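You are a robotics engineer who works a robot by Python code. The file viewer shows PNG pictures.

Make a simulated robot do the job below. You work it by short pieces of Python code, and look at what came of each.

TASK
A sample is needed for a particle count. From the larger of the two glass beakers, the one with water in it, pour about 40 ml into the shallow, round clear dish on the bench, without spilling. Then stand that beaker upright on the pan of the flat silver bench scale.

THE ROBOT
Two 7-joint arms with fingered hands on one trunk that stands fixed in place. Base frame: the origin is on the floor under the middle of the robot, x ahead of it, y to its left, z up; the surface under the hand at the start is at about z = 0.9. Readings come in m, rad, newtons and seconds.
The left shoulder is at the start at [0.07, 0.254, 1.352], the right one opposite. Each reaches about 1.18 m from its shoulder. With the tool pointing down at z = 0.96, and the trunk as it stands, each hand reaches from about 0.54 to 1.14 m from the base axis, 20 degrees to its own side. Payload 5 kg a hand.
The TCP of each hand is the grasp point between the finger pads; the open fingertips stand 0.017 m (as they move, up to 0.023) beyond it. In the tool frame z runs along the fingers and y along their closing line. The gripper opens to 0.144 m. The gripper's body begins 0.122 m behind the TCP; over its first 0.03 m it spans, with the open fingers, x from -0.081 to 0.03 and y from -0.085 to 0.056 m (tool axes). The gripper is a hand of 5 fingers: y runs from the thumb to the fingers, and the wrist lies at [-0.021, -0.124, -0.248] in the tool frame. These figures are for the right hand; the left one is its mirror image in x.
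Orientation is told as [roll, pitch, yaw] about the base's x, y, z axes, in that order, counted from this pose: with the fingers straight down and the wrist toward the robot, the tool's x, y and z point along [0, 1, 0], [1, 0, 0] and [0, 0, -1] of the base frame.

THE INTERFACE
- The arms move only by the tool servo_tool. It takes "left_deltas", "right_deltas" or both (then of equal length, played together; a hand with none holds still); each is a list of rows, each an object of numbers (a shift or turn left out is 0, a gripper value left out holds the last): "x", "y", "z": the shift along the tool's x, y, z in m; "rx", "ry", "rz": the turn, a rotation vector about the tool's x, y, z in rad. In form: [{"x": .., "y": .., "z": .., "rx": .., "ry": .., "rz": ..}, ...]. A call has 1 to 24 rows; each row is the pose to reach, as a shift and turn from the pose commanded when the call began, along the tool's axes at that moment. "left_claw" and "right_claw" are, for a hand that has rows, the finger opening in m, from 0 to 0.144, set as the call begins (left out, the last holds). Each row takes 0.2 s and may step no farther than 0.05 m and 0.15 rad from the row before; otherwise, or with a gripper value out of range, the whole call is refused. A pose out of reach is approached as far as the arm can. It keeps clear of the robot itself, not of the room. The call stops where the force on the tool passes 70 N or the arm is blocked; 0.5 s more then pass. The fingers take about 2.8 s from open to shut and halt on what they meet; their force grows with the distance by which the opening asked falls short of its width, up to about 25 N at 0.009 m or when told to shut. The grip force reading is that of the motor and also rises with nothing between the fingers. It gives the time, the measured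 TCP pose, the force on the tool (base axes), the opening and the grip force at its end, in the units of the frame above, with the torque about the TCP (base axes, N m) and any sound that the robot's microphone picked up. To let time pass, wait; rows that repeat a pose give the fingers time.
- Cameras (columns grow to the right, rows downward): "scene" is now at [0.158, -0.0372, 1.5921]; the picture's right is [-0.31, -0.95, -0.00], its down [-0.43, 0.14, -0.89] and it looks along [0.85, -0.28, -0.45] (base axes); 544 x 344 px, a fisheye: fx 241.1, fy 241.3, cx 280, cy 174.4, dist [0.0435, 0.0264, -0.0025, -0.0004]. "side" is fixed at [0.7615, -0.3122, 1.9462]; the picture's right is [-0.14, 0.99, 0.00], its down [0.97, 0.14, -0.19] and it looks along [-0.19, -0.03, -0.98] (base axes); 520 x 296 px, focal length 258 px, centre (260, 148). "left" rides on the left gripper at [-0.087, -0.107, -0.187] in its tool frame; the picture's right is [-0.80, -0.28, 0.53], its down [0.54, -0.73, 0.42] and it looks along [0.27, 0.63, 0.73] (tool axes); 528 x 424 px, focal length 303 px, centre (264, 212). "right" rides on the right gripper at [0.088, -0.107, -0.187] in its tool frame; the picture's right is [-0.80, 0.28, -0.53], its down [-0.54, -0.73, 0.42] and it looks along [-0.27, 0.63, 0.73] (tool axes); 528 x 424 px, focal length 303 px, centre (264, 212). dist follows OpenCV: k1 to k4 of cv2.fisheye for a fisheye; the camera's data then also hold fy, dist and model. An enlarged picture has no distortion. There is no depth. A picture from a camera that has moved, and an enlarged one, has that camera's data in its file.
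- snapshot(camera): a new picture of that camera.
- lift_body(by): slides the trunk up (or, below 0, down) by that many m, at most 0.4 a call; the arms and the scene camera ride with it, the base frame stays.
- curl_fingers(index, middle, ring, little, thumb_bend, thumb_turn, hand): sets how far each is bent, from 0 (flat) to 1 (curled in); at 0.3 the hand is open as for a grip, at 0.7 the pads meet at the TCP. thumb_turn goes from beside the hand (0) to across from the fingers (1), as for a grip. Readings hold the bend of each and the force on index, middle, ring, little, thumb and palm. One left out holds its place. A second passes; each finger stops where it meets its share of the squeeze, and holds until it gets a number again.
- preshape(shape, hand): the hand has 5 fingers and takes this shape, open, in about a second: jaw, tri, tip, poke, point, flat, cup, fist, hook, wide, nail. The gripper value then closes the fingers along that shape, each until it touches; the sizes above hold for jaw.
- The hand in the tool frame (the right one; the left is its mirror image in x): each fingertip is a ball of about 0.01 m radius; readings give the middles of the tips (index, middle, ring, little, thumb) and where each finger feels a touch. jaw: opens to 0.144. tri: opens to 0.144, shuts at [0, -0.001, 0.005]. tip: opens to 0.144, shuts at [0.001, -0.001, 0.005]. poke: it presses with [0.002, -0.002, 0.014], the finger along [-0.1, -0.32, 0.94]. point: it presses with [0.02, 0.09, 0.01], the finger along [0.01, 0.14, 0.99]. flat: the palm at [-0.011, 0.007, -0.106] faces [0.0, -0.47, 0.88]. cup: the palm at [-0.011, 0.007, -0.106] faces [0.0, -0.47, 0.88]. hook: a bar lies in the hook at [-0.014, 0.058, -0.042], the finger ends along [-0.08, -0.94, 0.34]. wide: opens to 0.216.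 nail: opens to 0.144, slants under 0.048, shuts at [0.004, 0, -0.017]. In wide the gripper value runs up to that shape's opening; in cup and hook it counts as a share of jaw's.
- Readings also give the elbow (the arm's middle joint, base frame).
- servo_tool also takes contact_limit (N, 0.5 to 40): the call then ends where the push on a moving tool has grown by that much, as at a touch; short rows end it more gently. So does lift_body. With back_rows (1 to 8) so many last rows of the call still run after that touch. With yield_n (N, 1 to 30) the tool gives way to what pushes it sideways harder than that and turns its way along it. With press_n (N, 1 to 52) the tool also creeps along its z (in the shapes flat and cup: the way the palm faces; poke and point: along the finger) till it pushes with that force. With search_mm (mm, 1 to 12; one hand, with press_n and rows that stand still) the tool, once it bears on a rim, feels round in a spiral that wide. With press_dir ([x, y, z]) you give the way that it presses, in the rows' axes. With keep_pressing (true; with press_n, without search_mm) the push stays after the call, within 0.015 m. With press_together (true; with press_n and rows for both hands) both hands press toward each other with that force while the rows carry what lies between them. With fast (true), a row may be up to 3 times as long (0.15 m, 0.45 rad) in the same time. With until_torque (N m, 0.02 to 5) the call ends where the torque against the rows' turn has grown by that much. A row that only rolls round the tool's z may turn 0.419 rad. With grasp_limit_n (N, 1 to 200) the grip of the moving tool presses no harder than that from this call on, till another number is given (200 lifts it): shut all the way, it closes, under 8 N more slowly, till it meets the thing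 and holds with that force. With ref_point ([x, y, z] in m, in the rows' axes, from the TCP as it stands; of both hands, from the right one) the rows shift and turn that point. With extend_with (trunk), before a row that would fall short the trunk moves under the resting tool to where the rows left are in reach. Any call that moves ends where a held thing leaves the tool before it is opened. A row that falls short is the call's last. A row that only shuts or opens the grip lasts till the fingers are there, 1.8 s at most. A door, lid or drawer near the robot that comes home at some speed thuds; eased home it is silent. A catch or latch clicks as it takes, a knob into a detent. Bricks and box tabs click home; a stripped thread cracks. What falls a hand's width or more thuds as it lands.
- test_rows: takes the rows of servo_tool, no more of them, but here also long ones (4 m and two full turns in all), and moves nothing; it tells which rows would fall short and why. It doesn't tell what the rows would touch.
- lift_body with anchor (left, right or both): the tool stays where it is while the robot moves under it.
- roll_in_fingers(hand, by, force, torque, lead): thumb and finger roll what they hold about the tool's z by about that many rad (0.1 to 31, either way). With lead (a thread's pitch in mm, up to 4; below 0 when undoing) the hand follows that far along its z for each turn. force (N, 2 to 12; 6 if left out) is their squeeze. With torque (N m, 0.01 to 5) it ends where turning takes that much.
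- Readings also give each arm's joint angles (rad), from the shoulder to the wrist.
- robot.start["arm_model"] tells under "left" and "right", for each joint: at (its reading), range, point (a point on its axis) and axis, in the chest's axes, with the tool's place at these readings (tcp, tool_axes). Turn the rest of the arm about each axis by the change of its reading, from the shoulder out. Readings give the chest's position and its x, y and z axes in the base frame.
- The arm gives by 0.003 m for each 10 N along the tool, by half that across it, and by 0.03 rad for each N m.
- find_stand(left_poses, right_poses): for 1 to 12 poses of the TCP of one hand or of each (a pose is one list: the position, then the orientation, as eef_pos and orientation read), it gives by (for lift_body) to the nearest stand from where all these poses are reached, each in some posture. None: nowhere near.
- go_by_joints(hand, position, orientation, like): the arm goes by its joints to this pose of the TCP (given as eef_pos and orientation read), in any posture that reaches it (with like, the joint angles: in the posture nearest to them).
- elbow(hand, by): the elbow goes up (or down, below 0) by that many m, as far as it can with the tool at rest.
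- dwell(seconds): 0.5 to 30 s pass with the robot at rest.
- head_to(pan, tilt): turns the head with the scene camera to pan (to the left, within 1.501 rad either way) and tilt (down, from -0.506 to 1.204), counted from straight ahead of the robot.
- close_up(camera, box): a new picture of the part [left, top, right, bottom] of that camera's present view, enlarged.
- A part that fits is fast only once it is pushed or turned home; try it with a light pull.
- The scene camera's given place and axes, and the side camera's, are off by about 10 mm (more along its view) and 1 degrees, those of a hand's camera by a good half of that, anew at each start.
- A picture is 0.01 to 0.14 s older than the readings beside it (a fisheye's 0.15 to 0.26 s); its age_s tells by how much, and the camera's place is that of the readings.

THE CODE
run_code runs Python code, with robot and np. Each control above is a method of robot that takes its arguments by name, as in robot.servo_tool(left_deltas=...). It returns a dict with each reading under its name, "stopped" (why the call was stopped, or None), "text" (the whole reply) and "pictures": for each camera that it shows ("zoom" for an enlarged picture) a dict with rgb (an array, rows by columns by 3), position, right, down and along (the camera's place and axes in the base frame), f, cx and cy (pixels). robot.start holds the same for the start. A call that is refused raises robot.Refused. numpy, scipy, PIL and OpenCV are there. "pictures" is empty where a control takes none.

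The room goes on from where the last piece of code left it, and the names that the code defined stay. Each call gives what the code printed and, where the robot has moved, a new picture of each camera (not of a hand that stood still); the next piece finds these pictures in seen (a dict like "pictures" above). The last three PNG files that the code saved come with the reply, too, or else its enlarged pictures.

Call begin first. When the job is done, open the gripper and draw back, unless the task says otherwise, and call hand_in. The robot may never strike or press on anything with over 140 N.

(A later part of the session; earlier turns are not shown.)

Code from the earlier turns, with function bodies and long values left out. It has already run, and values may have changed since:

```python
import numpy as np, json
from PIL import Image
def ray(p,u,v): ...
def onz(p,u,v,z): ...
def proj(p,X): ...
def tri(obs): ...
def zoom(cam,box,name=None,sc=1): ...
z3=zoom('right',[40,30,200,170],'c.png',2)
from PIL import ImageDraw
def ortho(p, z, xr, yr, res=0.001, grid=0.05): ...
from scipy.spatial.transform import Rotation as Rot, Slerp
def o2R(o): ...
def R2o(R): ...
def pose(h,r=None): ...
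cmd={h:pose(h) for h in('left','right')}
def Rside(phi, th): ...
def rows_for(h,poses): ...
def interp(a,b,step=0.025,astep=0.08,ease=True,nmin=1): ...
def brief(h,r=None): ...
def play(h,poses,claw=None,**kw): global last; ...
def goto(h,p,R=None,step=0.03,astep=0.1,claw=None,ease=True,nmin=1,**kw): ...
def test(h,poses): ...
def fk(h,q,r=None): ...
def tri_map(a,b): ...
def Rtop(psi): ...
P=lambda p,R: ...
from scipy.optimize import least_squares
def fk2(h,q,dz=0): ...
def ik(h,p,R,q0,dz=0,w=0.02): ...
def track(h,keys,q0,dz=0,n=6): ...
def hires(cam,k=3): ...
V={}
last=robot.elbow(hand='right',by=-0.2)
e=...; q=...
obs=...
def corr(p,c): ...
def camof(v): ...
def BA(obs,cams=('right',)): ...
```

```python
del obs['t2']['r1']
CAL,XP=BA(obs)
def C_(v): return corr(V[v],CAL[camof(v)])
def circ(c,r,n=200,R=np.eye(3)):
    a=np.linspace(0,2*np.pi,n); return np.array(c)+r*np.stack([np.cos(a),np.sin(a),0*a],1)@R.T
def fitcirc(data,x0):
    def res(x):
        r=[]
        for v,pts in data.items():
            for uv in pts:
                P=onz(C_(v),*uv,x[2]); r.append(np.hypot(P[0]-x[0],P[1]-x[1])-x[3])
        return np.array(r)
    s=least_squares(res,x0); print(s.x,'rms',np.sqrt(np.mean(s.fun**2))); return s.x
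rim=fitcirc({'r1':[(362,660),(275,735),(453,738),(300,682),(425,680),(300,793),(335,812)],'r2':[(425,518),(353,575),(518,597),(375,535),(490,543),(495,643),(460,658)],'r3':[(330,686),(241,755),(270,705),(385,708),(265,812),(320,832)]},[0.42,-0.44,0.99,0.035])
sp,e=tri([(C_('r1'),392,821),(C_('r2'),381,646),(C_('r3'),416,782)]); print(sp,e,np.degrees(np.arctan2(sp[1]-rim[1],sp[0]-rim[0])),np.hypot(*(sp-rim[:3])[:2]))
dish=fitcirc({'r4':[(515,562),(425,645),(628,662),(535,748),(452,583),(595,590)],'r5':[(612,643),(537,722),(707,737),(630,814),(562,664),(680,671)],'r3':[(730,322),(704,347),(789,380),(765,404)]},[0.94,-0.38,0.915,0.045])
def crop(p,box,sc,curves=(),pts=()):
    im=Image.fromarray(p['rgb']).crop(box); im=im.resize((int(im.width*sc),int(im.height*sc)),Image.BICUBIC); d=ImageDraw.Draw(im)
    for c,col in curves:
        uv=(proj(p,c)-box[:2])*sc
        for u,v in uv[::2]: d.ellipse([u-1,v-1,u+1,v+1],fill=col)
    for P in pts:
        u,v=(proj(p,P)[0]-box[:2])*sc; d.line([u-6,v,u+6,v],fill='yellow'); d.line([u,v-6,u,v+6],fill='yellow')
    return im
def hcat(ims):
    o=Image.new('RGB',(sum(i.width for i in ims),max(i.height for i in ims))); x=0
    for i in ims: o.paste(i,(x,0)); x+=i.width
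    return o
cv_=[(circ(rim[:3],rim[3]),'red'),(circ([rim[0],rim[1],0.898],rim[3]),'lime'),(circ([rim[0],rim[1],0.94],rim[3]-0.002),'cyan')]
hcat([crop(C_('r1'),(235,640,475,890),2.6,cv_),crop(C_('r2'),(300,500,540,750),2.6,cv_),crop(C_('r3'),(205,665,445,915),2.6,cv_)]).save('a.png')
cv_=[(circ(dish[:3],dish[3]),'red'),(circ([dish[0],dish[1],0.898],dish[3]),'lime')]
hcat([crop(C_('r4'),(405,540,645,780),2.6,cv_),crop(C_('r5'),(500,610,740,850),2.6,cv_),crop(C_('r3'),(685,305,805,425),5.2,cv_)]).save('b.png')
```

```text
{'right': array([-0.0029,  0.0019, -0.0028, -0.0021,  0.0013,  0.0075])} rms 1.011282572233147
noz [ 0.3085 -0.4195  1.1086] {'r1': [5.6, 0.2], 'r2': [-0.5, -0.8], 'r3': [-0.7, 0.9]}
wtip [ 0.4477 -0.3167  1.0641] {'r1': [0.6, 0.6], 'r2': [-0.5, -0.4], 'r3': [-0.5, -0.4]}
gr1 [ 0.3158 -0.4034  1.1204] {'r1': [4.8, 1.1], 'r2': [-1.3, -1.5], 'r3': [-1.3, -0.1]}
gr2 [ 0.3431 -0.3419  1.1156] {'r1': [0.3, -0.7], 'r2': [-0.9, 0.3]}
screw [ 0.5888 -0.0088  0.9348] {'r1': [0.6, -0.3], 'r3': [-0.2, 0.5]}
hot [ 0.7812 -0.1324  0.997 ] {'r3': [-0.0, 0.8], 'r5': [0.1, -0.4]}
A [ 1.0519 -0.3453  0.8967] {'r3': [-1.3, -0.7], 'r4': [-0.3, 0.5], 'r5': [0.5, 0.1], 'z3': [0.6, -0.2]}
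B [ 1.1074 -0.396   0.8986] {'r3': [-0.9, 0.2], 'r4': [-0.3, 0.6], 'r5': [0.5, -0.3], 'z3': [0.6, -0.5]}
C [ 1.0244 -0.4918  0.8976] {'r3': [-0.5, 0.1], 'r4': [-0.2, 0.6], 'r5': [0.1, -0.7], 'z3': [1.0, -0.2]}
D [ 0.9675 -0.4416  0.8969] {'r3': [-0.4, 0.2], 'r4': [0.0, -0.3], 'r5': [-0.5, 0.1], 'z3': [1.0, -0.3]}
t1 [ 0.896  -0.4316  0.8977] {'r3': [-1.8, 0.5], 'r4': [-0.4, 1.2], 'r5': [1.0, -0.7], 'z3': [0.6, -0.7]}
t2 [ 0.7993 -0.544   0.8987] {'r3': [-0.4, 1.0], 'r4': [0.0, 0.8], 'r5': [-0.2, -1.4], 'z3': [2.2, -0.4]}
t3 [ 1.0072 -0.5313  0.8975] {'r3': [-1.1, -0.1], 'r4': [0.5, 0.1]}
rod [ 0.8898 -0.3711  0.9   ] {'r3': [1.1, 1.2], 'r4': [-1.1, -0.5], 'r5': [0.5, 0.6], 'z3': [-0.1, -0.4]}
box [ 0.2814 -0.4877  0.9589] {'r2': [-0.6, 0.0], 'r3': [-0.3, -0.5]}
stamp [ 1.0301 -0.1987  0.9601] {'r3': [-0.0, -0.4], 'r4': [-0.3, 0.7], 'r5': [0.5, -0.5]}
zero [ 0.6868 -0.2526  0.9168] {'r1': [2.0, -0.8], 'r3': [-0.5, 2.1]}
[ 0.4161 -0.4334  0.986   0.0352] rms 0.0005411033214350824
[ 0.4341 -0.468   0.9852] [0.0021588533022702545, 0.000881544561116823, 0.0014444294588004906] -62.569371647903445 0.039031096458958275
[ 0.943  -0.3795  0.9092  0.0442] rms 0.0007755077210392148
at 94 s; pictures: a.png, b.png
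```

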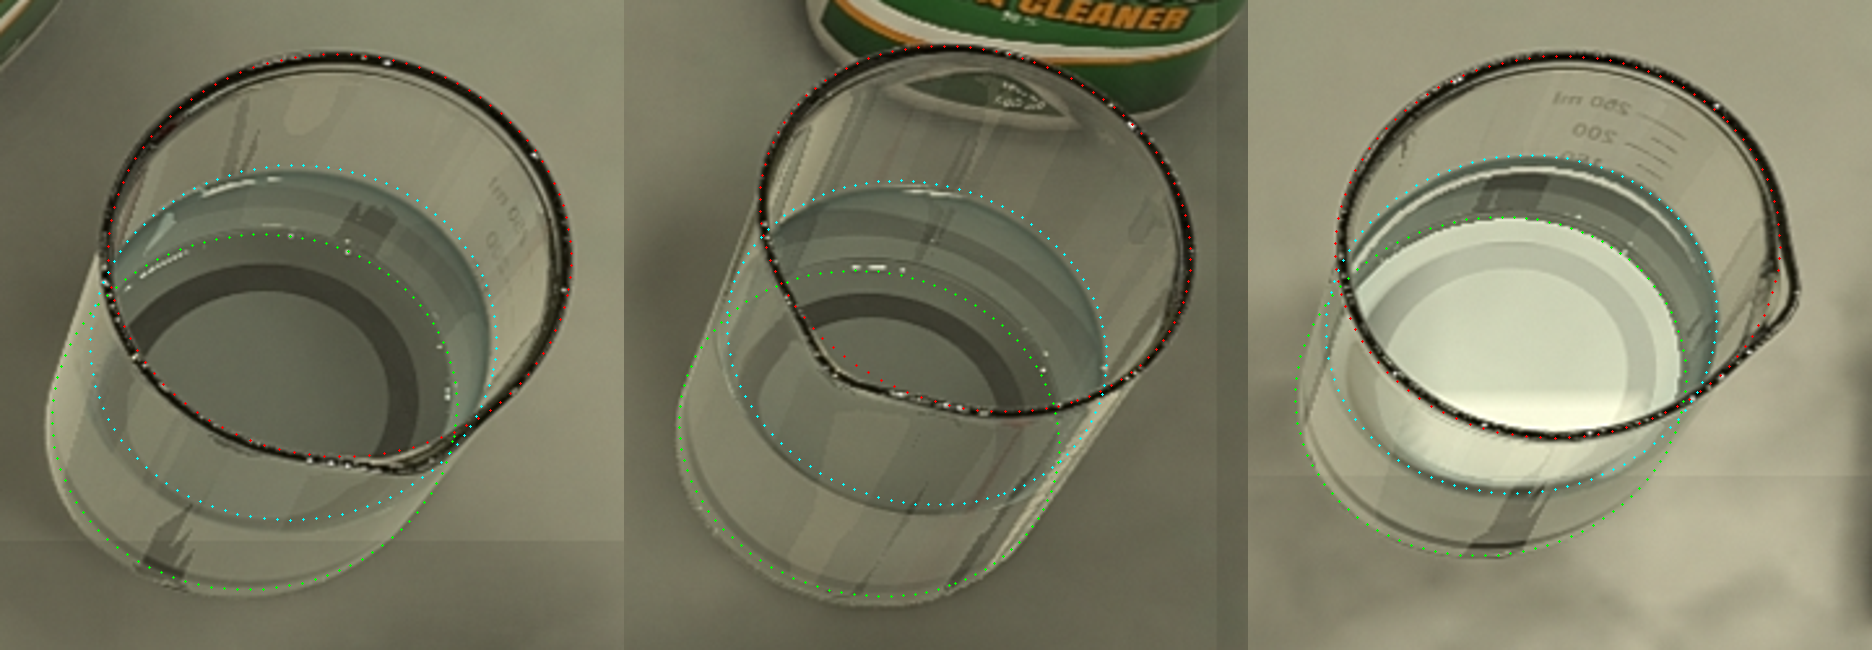

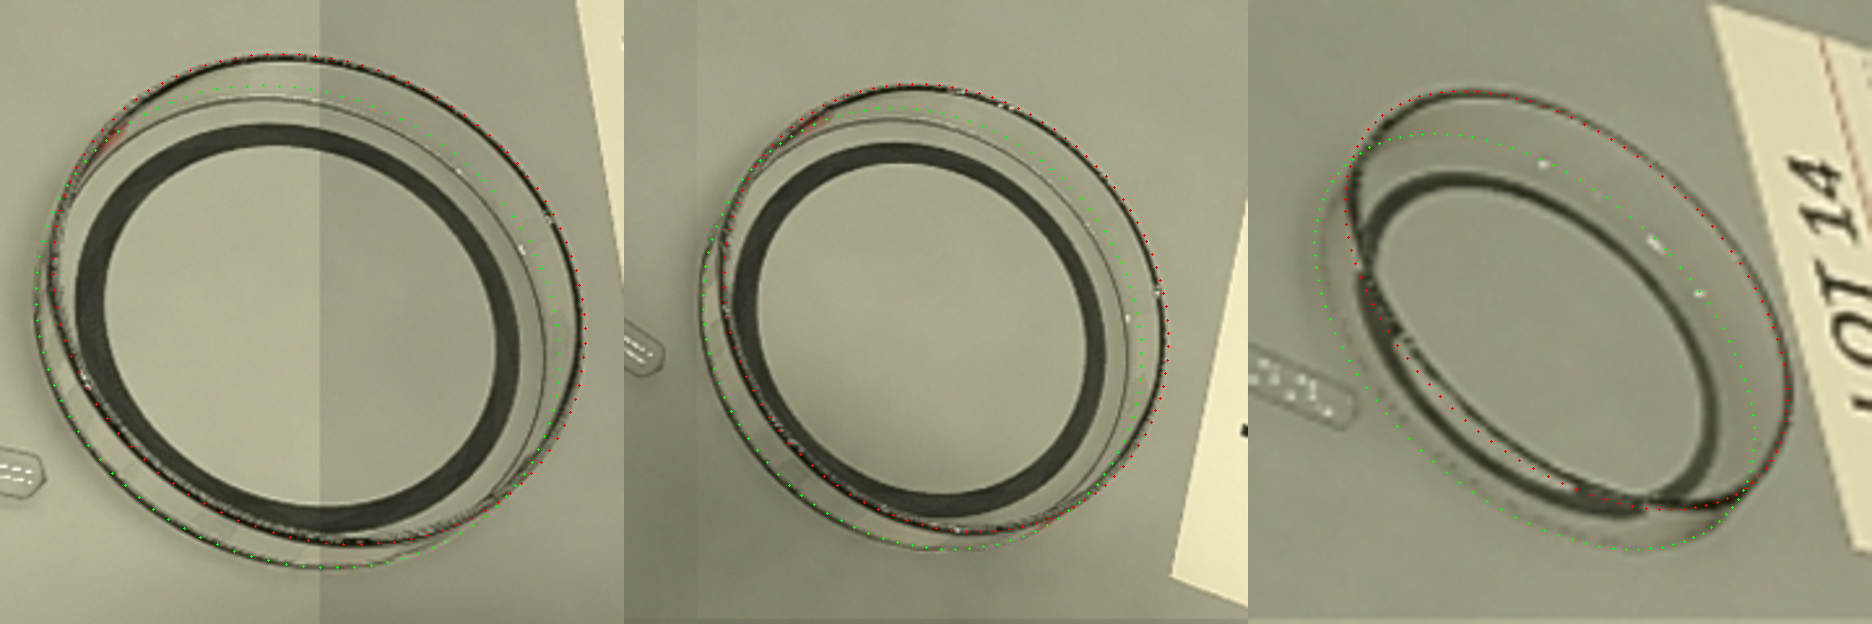

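```python
last=robot.go_by_joints(hand='right',position=[0.66,-0.56,1.30],orientation=[0,0,float(np.radians(40))],like=[0.75,1.3,-0.5,1.7,1.4,-1.25,-0.4]); brief('right'); print(last['right_joint angles'],last['right_elbow'])
cmd['right']=(np.array([0.66,-0.56,1.30]),Rtop(40))
last=robot.preshape(shape='tri',hand='right'); print(last['right_fingertips'],last['right_bend'])
for w in (0.10,0.07):
    play('right',[cmd['right']]*2,claw=w); print(w,last['right_grip_width'],last['right_fingertips'],last['right_bend'])
test('right',[((0.5,-0.5,1.2),Rtop(60)),((0.416,-0.4335,1.1),Rtop(60)),((0.416,-0.4335,0.96),Rtop(60)),((0.416,-0.4335,1.04),Rtop(60)),((0.55,-0.50,1.04),Rtop(80)),((0.64,-0.54,1.04),Rtop(130)),((0.64,-0.54,1.04),Rtop(170)),((0.64,-0.54,0.96),Rtop(170))])
keys=[((0.5,-0.5,1.2),Rtop(60)),((0.416,-0.4335,0.96),Rtop(60)),((0.55,-0.50,1.04),Rtop(80)),((0.64,-0.54,1.04),Rtop(130)),((0.64,-0.54,0.96),Rtop(170))]
track('right',keys,last['right_joint angles'])
```

```text
t=99.3 right pos [ 0.6605 -0.5599  1.2994] ori [-0.002  0.003  0.695] F [-0.5, 0.0, 0.3] T [0.0, 0.01, -0.01] w 0.1441 gf 0.1 ff [0.1, 0.0, 0.1, 0.0, 0.0, 0.0] stop None
[0.531, 1.319, -0.229, 1.724, 1.677, -1.326, -0.468] [0.1628, -0.7044, 1.4162]
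[[0.0124, 0.0806, 0.0053], [-0.0135, 0.0815, 0.0057], [-0.0363, -0.0089, -0.0737], [-0.0518, -0.0122, -0.0806], [-0.0003, -0.0833, 0.0029]] [0.31, 0.3, 0.93, 0.92, 0.31, 0.97]
0.1 0.1 [[0.0124, 0.0605, 0.0058], [-0.0116, 0.0603, 0.0064], [-0.0353, -0.0096, -0.0789], [-0.0511, -0.0118, -0.0883], [-0.0003, -0.0612, 0.0041]] [0.42, 0.42, 0.95, 0.96, 0.42, 0.99]
0.07 0.0702 [[0.0123, 0.0446, 0.0052], [-0.0117, 0.0448, 0.0062], [-0.0353, -0.0096, -0.0789], [-0.0511, -0.0118, -0.0883], [-0.0002, -0.0475, 0.0052]] [0.51, 0.51, 0.95, 0.96, 0.51, 1.0]
every row is in reach
right fingertips at the last pose, as now bent (base frame): [[0.594, -0.544, 0.954], [0.598, -0.52, 0.954], [0.656, -0.507, 1.039], [0.661, -0.492, 1.048], [0.686, -0.548, 0.955]]
[ 0.5 -0.5  1.2] q [ 0.44  1.8  -0.73  2.04  2.22 -0.8  -1.04] e 0.000 elbow [ 0.06 -0.72  1.59] wrist [ 0.46 -0.62  1.45]
[ 0.416  -0.4335  0.96  ] q [ 0.2   1.59 -0.99  2.08  1.85 -0.36 -1.  ] e 0.000 elbow [ 0.09 -0.72  1.49] wrist [ 0.37 -0.55  1.21]
[ 0.55 -0.5   1.04] q [ 0.49  1.38 -0.81  1.71  2.02 -1.06 -1.37] e 0.000 elbow [ 0.14 -0.71  1.42] wrist [ 0.55 -0.63  1.29]
[ 0.64 -0.54  1.04] q [ 0.89  0.98 -0.94  1.17  1.76 -1.83 -2.13] e 0.000 elbow [ 0.31 -0.63  1.34] wrist [ 0.74 -0.62  1.29]
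[ 0.64 -0.54  0.96] q [ 0.95  0.85 -1.15  1.08  1.48 -1.93 -2.77] e 0.000 elbow [ 0.35 -0.59  1.32] wrist [ 0.77 -0.54  1.21]
at 103 s; pictures: scene, right, side
```

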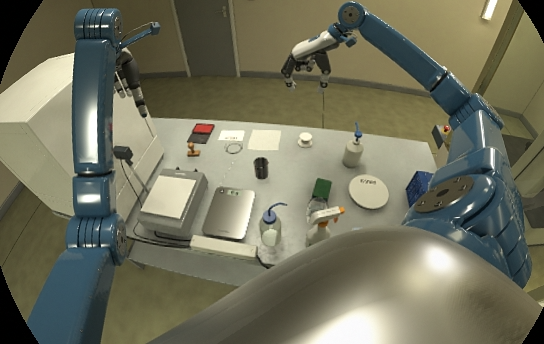

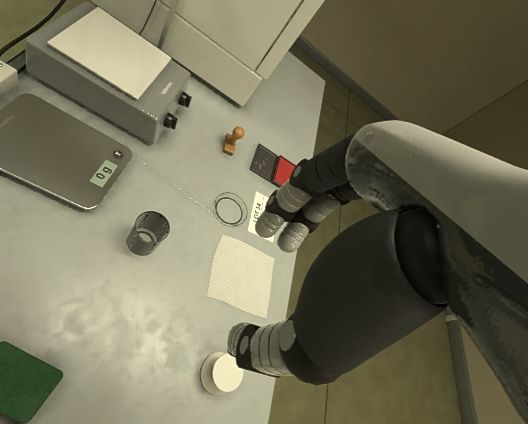

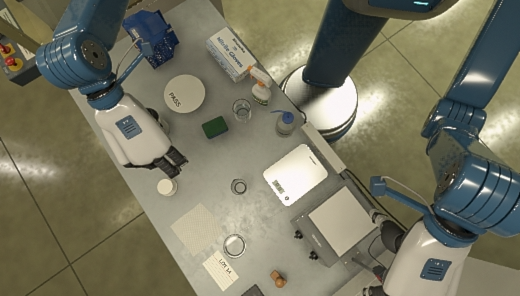

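```python
B0=np.array([0.4161,-0.4334])
goto('right',(0.50,-0.50,1.2),Rtop(63),claw=0.105)
goto('right',(*B0,1.12),Rtop(63))
goto('right',(*B0,1.025),Rtop(63),contact_limit=5); print(last['right_joint angles'],last['right_elbow'],last['right_fingertips'])
def cam(c='right',box=None):
    p=zoom(c,box) if box is not None else robot.snapshot(camera=c)['pictures'][c]
    return corr(p,CAL[c]) if c in CAL else p
def show(p,name,curves=(),pts=(),sc=2):
    H,W=p['rgb'].shape[:2]; crop(p,(0,0,W,H),sc,curves,pts).save(name)
p=cam('right',[120,170,380,400]); show(p,'a.png',[(circ(rim[:3],rim[3]),'red')])
zoom('scene',[270,140,410,260],'b.png',1.5)
```

```text
t=105.9 right pos [ 0.5007 -0.4997  1.201 ] ori [ 0.    -0.007  1.1  ] F [-1.1, -1.1, 0.0] T [-0.03, 0.0, 0.01] w 0.1069 gf 0.0 ff [0.1, 0.1, 0.1, 0.1, 0.0, 0.1] stop None
t=107.6 right pos [ 0.4148 -0.4334  1.12  ] ori [ 0.002 -0.006  1.1  ] F [0.1, -0.2, -0.3] T [0.02, -0.03, -0.02] w 0.1069 gf 0.0 ff [0.1, 0.0, 0.0, 0.0, 0.1, 0.1] stop None
t=111.8 right pos [ 0.4143 -0.434   1.0249] ori [ 0.003 -0.004  1.098] F [0.3, 0.2, -0.5] T [-0.01, 0.02, 0.01] w 0.1069 gf 0.2 ff [0.0, 0.0, 0.0, 0.0, 0.1, 0.0] stop None
[0.155, 1.735, -0.871, 2.178, 2.019, -0.407, -1.098] [0.0838, -0.7175, 1.5547] [[0.0119, 0.0617, 0.0058], [-0.0117, 0.0622, 0.0056], [-0.0353, -0.0096, -0.0789], [-0.0511, -0.0118, -0.0883], [0.0, -0.0643, 0.0053]]
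at 112 s; pictures: scene, right, side, a.png, b.png
```

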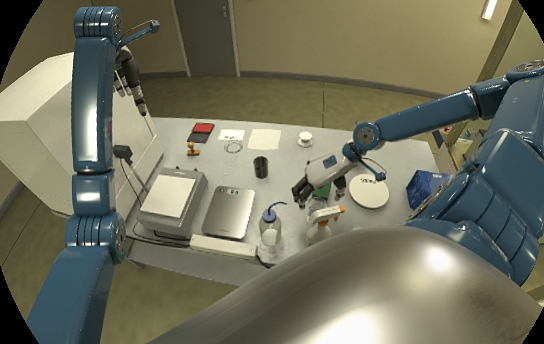

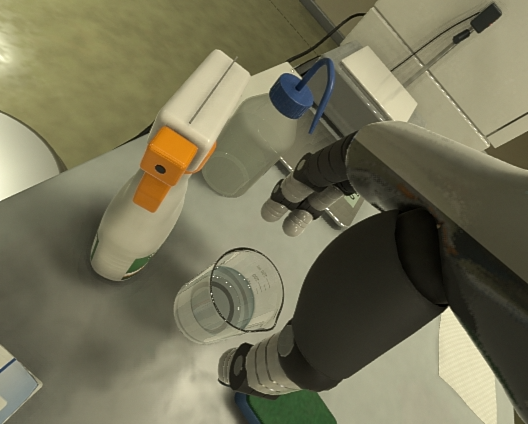

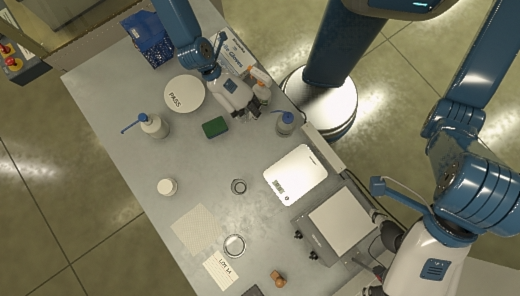

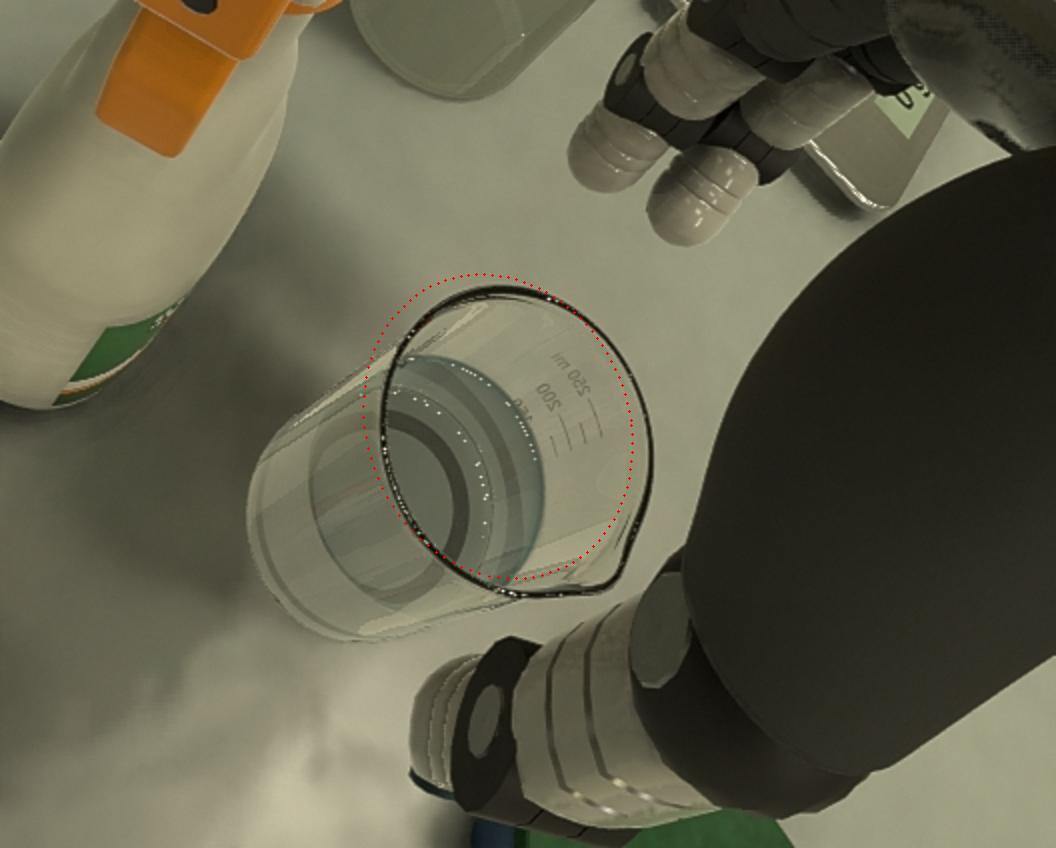

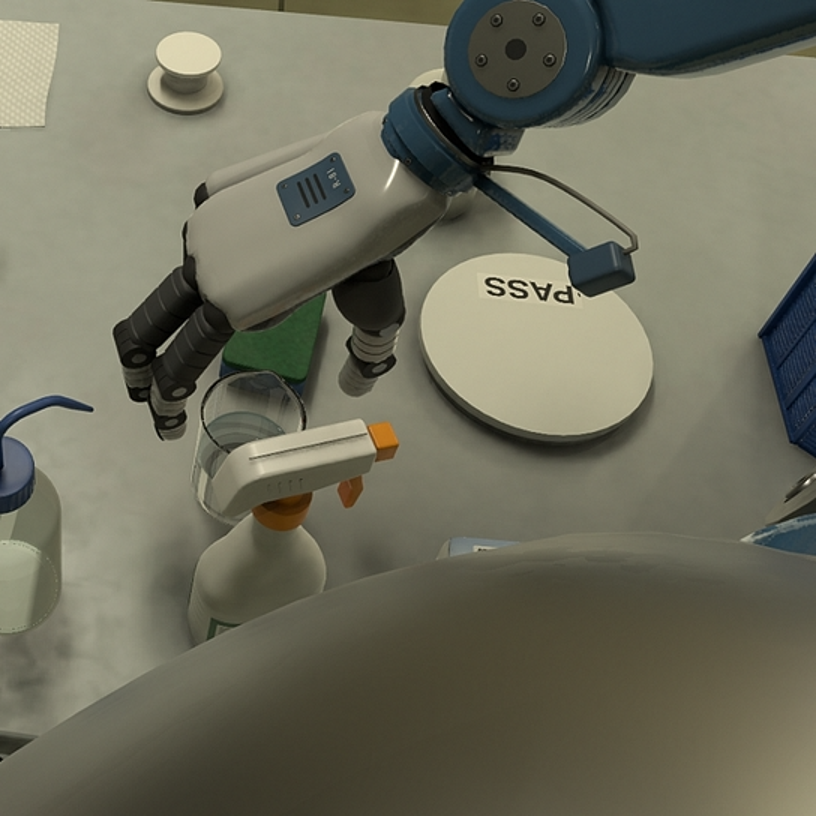

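```python
V['r6']=zoom('right',[120,170,380,400])
pm,Rm=pose('right'); tips=pm+np.array(last['right_fingertips'])@Rm.T
def ball(p,c,r=0.01):
    d=c-p['position']; d/=np.linalg.norm(d); a=np.cross(d,[0,0,1.]); a/=np.linalg.norm(a); b=np.cross(d,a)
    return circ(c,r,80,np.stack([a,b,d],1))
ims=[]
for p in (V['r6'],C_('r6')):
    ims.append(crop(p,(100,0,450,424),2.4,[(ball(p,tips[i]),'lime') for i in (0,1,4)]+[(circ(rim[:3],rim[3]),'red')]))
hcat(ims).save('a.png')
pts=[(500,288),(384,430),(652,455),(410,335),(600,330),(420,530),(470,577),(640,395)]
for p in (V['r6'],C_('r6')):
    def res(x): return [np.hypot(*(onz(p,u/2,v/2,x[2])[:2]-x[:2]))-0.0352 for u,v in pts]
    s=least_squares(res,rim[:3]); print(s.x,Rm.T@(s.x-pm),np.abs(s.fun).max())
    s=least_squares(lambda x:res(np.array([x[0],x[1],0.986])),rim[:2]); print(s.x,np.abs(s.fun).max())
print(Rm.T@(V['r6']['position']-pm), Rm.T@V['r6']['along'])
```

```text
[ 0.4232 -0.4342  0.9891] [-0.0081  0.0037  0.0358] 0.0003060474961441434
[ 0.425  -0.4332] 0.0007298448912036876
[ 0.4196 -0.4372  0.9885] [-0.0063 -0.0006  0.0364] 0.00032840161607673723
[ 0.421  -0.4364] 0.0006665403995244831
[ 0.0851 -0.1076 -0.186 ] [-0.2659  0.6264  0.7327]
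at 112 s; pictures: a.png
```

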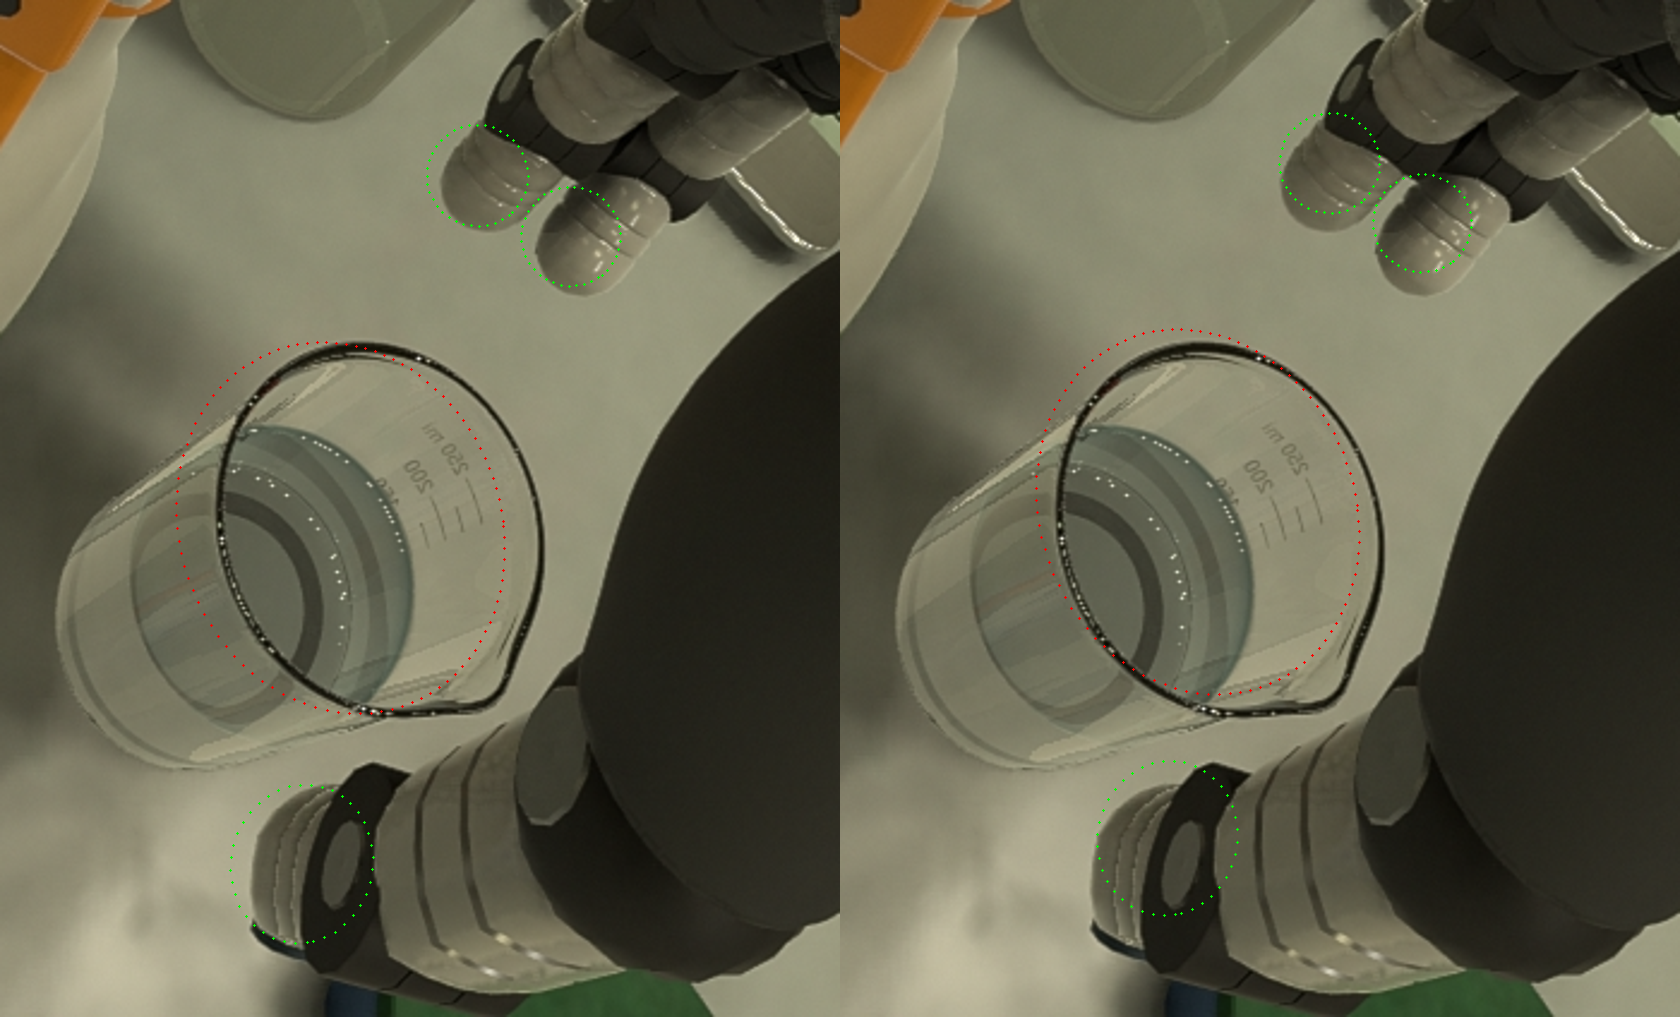

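```python
Rt=Rtop(63)
c=cmd['right'][0]+Rt@np.array([-0.005,0.003,0])
goto('right',c,Rt)
goto('right',(c[0],c[1],0.968),Rt,contact_limit=3)
V['r7']=zoom('right',[150,130,410,400])
pm,Rm=pose('right'); tips=pm+np.array(last['right_fingertips'])@Rm.T
p=C_('r7')
show(p,'a.png',[(ball(p,tips[i]),'lime') for i in (0,1,4)]+[(circ([0.4196,-0.4372,0.9885],rim[3]),'red')])
zoom('scene',[280,160,380,250],'b.png',1.5)
```

```text
t=112.4 right pos [ 0.4216 -0.4334  1.024 ] ori [ 0.004 -0.004  1.1  ] F [-0.6, 0.2, 0.1] T [0.0, 0.03, 0.0] w 0.1069 gf 0.1 ff [0.0, 0.0, 0.0, 0.1, 0.0, 0.0] stop None
t=115.2 right pos [ 0.4215 -0.4338  0.9673] ori [ 0.004 -0.004  1.1  ] F [0.3, -0.1, 0.1] T [-0.04, -0.03, 0.02] w 0.1069 gf 0.3 ff [0.0, 0.0, 0.0, 0.1, 0.0, 0.1] stop None
at 115 s; pictures: scene, right, side, a.png, b.png
```

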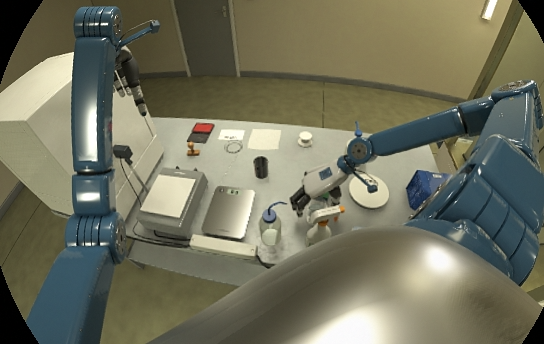

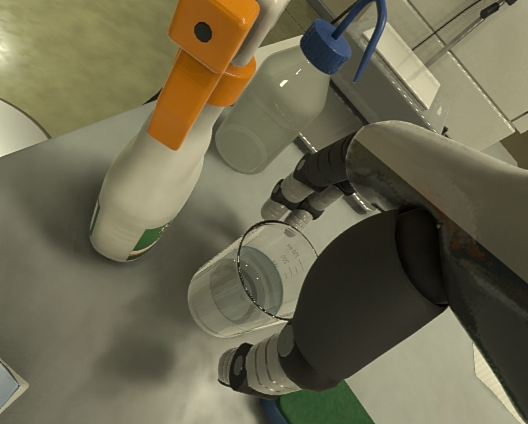

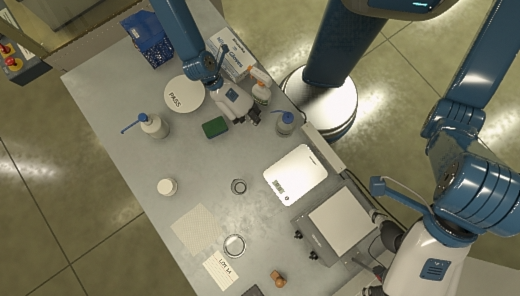

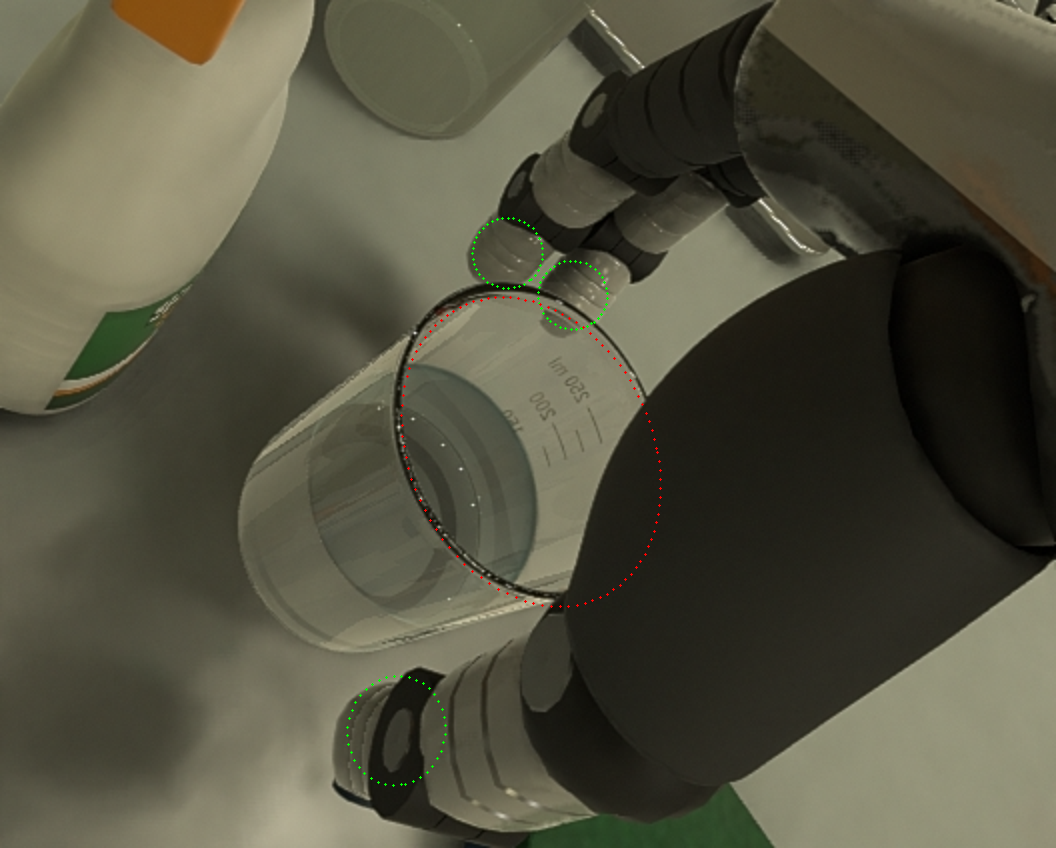

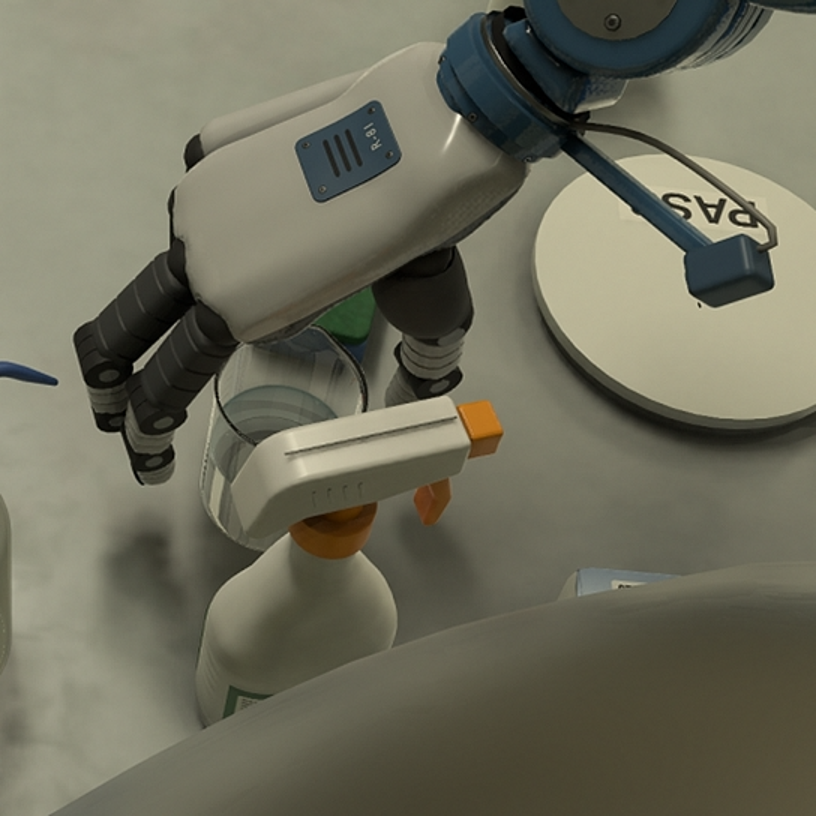

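```python
pts=[(500,287),(398,400),(420,330),(570,305),(630,370),(420,505),(480,570),(555,597)]
p=C_('r7')
def res(x): return [np.hypot(*(onz(p,u/2,v/2,x[2])[:2]-x[:2]))-0.0352 for u,v in pts]
s=least_squares(res,rim[:3]); print(s.x,Rm.T@(s.x-pm),np.abs(s.fun).max())
last=robot.dwell(seconds=20); print('empty',last['right_mean force'])
play('right',[cmd['right']]*3,claw=0.082); brief('right')
play('right',[cmd['right']]*8,claw=0.0,grasp_limit_n=14); brief('right'); print(last['right_fingertips'],last['right_bend']); print(last['text'][-900:])
```

```text
[ 0.4166 -0.4362  0.9925] [ 0.0034 -0.0043 -0.0252] 0.0007168685204362243
empty [-0.01, 0.03, -0.02]
t=136.8 right pos [ 0.4216 -0.4338  0.9675] ori [ 0.004 -0.004  1.1  ] F [-0.5, -0.4, -0.4] T [-0.01, -0.02, 0.03] w 0.0824 gf 0.1 ff [0.0, 0.1, 0.0, 0.1, 0.0, 0.1] stop None
t=139.8 right pos [ 0.4216 -0.4338  0.9673] ori [ 0.004 -0.005  1.1  ] F [0.0, -0.7, -0.2] T [0.03, 0.01, 0.01] w 0.0597 gf 13.5 ff [7.1, 6.1, 0.0, 0.0, 13.1, 0.1] stop None
[[0.0117, 0.0392, 0.0053], [-0.012, 0.0366, 0.006], [-0.0348, -0.0062, -0.0924], [-0.0526, -0.0084, -0.0992], [0.0005, -0.044, 0.0039]] [0.54, 0.55, 1.0, 1.0, 0.53, 1.0]
ight_contact_force: [0.0, -0.7, -0.2]
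right_mean force: [-0.31, -0.23, -0.02]
right_wrist_torque: [0.03, 0.01, 0.01]
right_grip_width: 0.0597
right_finger_force: 13.5
right_shape: tri
right_bend: [0.54, 0.55, 1.0, 1.0, 0.53, 1.0]
right_finger forces: [7.1, 6.1, 0.0, 0.0, 13.1, 0.1]
right_fingertips: [[0.0117, 0.0392, 0.0053], [-0.012, 0.0366, 0.006], [-0.0348, -0.0062, -0.0924], [-0.0526, -0.0084, -0.0992], [0.0005, -0.044, 0.0039]]
right_touch: [[0.0106, 0.0312, 0.0041], [-0.01, 0.03, 0.0053], -, -, [0.0021, -0.0348, 0.004]]
right_joint angles: [0.117, 1.614, -0.876, 2.091, 1.918, -0.407, -1.08]
right_elbow: [0.0931, -0.7216, 1.496]
right joints allow a turn about the tool's z of: [0.175, -2.967]
trunk travel left (down, up): [-0.6, 0.34]
chest position: [0.0062, -0.0052, 1.5007]
chest axes: [[1.0, 0.0, -0.0048], [0.0, 1.0, 0.0031], [0.0048, -0.0031, 1.0]]
head pan, tilt: [-0.649, 0.85]
at 140 s; pictures: scene, right, side
```

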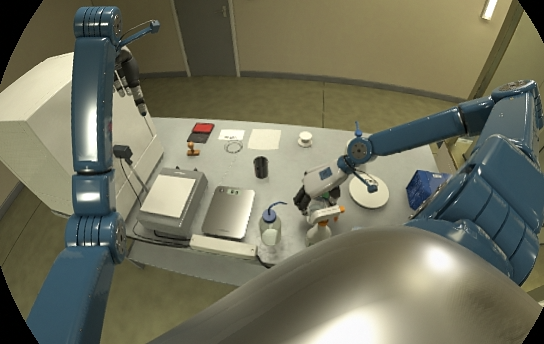

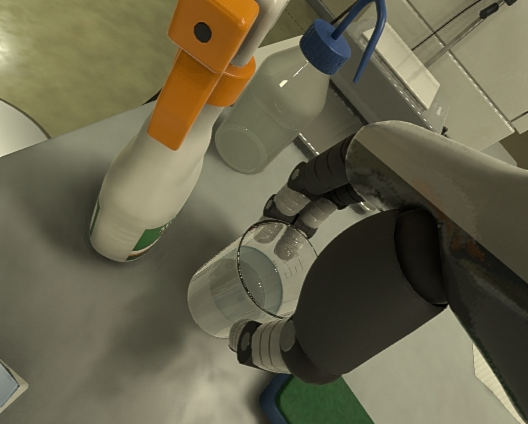

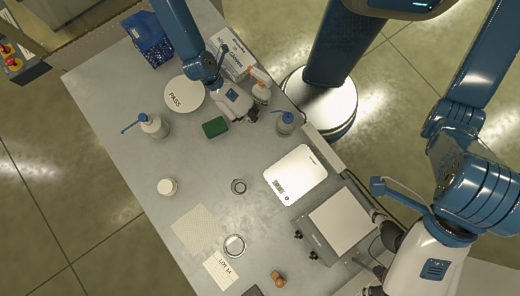

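```python
g=cmd['right'][0].copy()
goto('right',g+[0,0,0.012],step=0.006)
goto('right',g+[0,0,0.075],step=0.012)
W0=[]
for i in range(2):
    last=robot.dwell(seconds=30); W0.append(last['right_mean force']); print(last['right_mean force'],last['right_touch'])
zoom('right',[150,130,410,400],'a.png',2)
```

```text
t=141.1 right pos [ 0.4208 -0.4335  0.9799] ori [ 0.004 -0.004  1.1  ] F [0.1, 1.3, -2.8] T [-0.01, -0.02, 0.01] w 0.0596 gf 13.8 ff [6.9, 6.1, 0.0, 0.1, 12.7, 0.0] stop None
t=143.3 right pos [ 0.4221 -0.4332  1.043 ] ori [ 0.003 -0.004  1.1  ] F [-0.7, 0.2, -3.3] T [-0.02, -0.01, -0.01] w 0.0596 gf 14.4 ff [6.8, 6.1, 0.0, 0.0, 12.6, 0.0] stop None
[0.06, 0.02, -2.43] [[0.0114, 0.0303, 0.0048], [-0.0096, 0.0298, 0.0052], None, None, [0.0023, -0.0363, 0.0039]]
[-0.01, 0.0, -2.49] [[0.0118, 0.0304, 0.0044], [-0.0112, 0.029, 0.0061], None, None, [0.0026, -0.0365, 0.0035]]
at 203 s; pictures: scene, right, side, a.png
```

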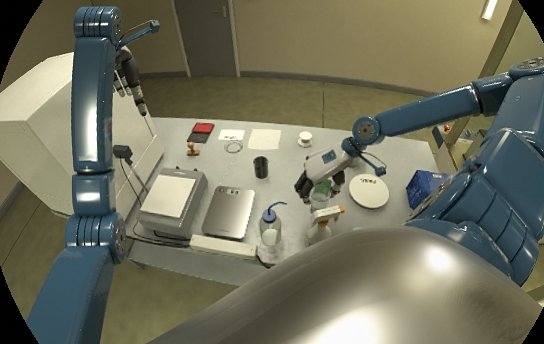

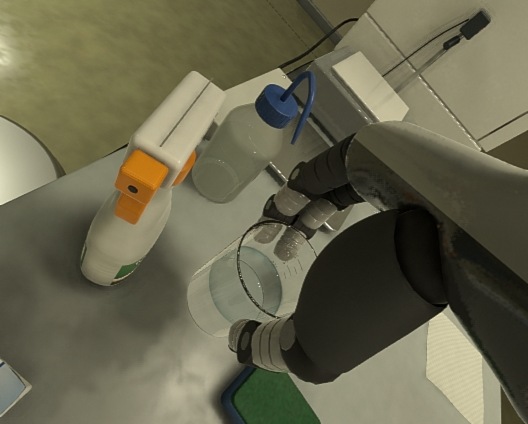

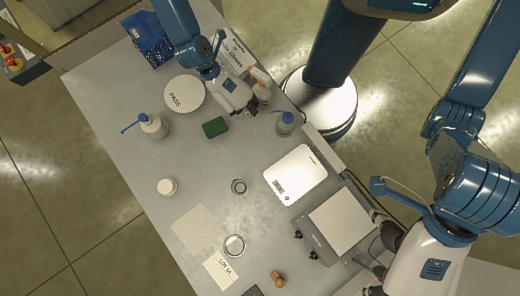

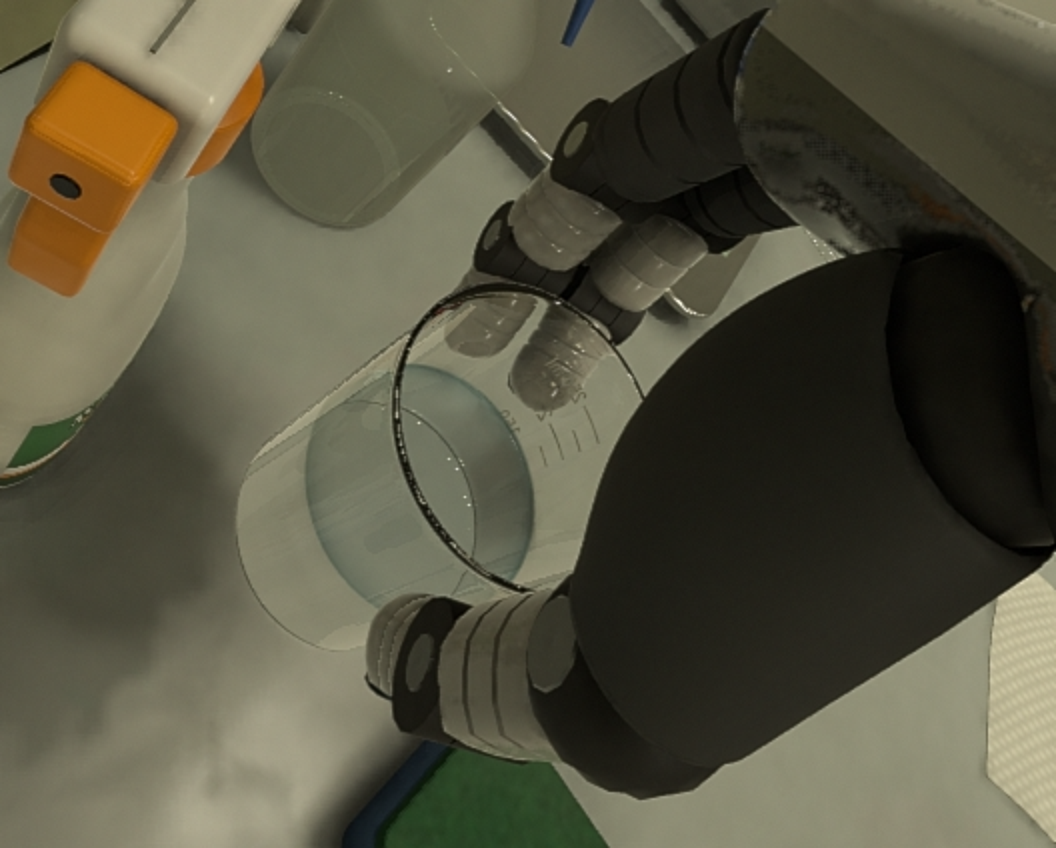

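```python
zt=cmd['right'][0][2]
r=test('right',[((0.55,-0.50,zt),Rtop(75)),((0.66,-0.55,zt),Rtop(120)),((0.66,-0.55,zt),Rtop(163)),((0.66,-0.55,0.96),Rtop(163)),((0.66,-0.55,1.1),Rtop(163))])
if 'every row' in r['text']:
    ok=goto('right',(0.55,-0.50,zt),Rtop(75),step=0.014,astep=0.05); print(last['right_joint angles'],last['right_elbow'])
    if ok: ok=goto('right',(0.66,-0.55,zt),Rtop(120),step=0.014,astep=0.055); print(last['right_joint angles'],last['right_elbow'])
    if ok: ok=goto('right',(0.66,-0.55,zt),Rtop(163),step=0.014,astep=0.055); print(last['right_joint angles'],last['right_elbow'])
```

```text
every row is in reach
right fingertips at the last pose, as now bent (base frame): [[0.62, -0.551, 1.095], [0.628, -0.528, 1.094], [0.676, -0.518, 1.193], [0.683, -0.503, 1.2], [0.702, -0.563, 1.096]]
t=207.0 right pos [ 0.5492 -0.4992  1.0431] ori [ 0.    -0.001  1.306] F [0.3, 0.3, -2.5] T [0.0, -0.01, 0.01] w 0.0583 gf 13.6 ff [8.1, 5.2, 0.0, 0.1, 13.1, 0.0] stop None
[0.346, 1.421, -0.674, 1.773, 2.002, -1.0, -1.278] [0.127, -0.7123, 1.4238]
t=211.9 right pos [ 0.6597 -0.5507  1.0429] ori [-0.001 -0.001  2.092] F [0.4, -0.1, -3.1] T [0.04, -0.01, -0.04] w 0.0583 gf 14.3 ff [8.2, 5.1, 0.0, 0.0, 13.0, 0.0] stop None
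[0.833, 0.962, -0.778, 1.145, 1.726, -1.829, -2.0] [0.2985, -0.6218, 1.3253]
t=216.5 right pos [ 0.6595 -0.5505  1.0434] ori [-0.002 -0.002  2.841] F [0.1, 1.2, -3.6] T [0.04, 0.01, -0.02] w 0.0582 gf 14.0 ff [8.2, 5.0, 0.1, 0.0, 12.8, 0.0] stop None
[1.154, 0.929, -1.323, 1.129, 1.691, -1.95, -2.623] [0.356, -0.6082, 1.3859]
at 216 s; pictures: scene, right, side
```

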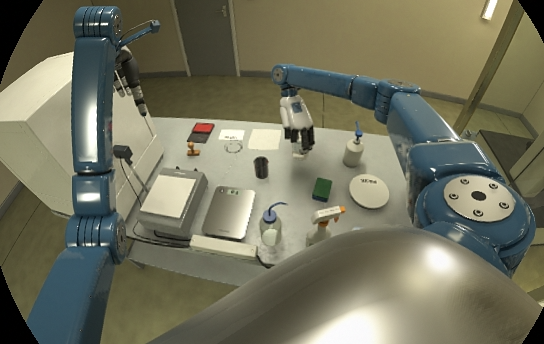

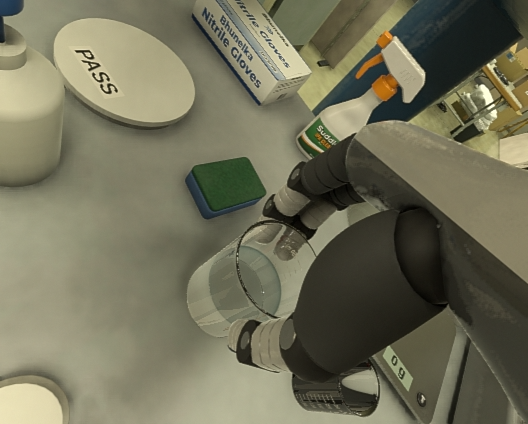

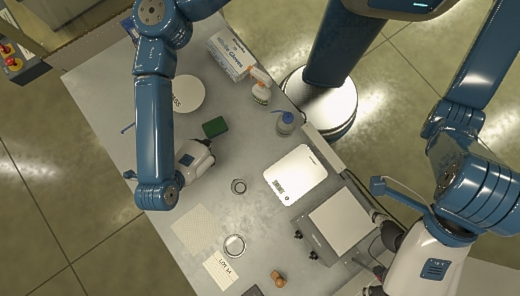

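```python
goto('right',(0.66,-0.55,0.980),step=0.012)
goto('right',(0.66,-0.55,0.960),step=0.001,ease=False,contact_limit=2.5)
last=robot.dwell(seconds=2); print(last['right_mean force']); brief('right')
```

```text
t=218.5 right pos [ 0.6591 -0.5497  0.9799] ori [ 0.    -0.004  2.84 ] F [-0.4, -0.1, -2.4] T [0.03, 0.01, 0.0] w 0.0582 gf 14.2 ff [8.2, 5.0, 0.1, 0.0, 12.7, 0.0] stop None
STOP/short stopped in row 14 (right hand): the force on the tool changed by as much as was asked; the commanded pose now lies on the row's line, as far along as the tool got 0.009267685795278112 0.006315031030824196
clock: 221.8
left_eef_pos: [0.832, -0.0608, 1.3774]
left_orientation: [0.0, 0.004, 0.001]
left_contact_force: [0.0, -0.4, -0.1]
left_wrist_torque: [0.01, 0.0, -0.02]
left_grip_width: 0.1437
left_finger_force: 0.0
left_shape: jaw
left_bend: [0.3, 0.3, 0.3, 0.3, 0.3, 0.97]
left_finger forces: [0.0, 0.1, 0.0, 0.1, 0.1, 0.0]
left_fingertips: [[-0.0088, 0.0808, 0.005], [0.0154, 0.0824, 0.0063], [0.0382, 0.0837, 0.0008], [0.0614, 0.0799, -0.0261], [-0.0002, -0.0829, 0.0033]]
left_joint angles: [1.058, -0.175, -0.443, 1.515, 0.028, -1.957, 0.485]
left_elbow: [0.4842, 0.1578, 1.3074]
right_eef_pos: [0
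t=221.8 right pos [ 0.659  -0.5505  0.9692] ori [ 0.    -0.004  2.84 ] F [0.4, 0.1, -2.4] T [0.02, -0.01, -0.03] w 0.0583 gf 13.5 ff [7.8, 5.3, 0.0, 0.0, 12.8, 0.1] stop stopped in row 14 (right hand): the force on the tool changed by as much as was asked; the commanded pose now lies on the row's line, as far along as the tool got
[0.16, -0.02, -1.85]
t=223.8 right pos [ 0.659  -0.5503  0.9692] ori [ 0.    -0.004  2.84 ] F [-0.2, 0.0, -0.8] T [0.03, 0.0, 0.01] w 0.0583 gf 14.3 ff [7.8, 5.3, 0.1, 0.1, 12.9, 0.0] stop None
at 224 s; pictures: scene, right, side
```

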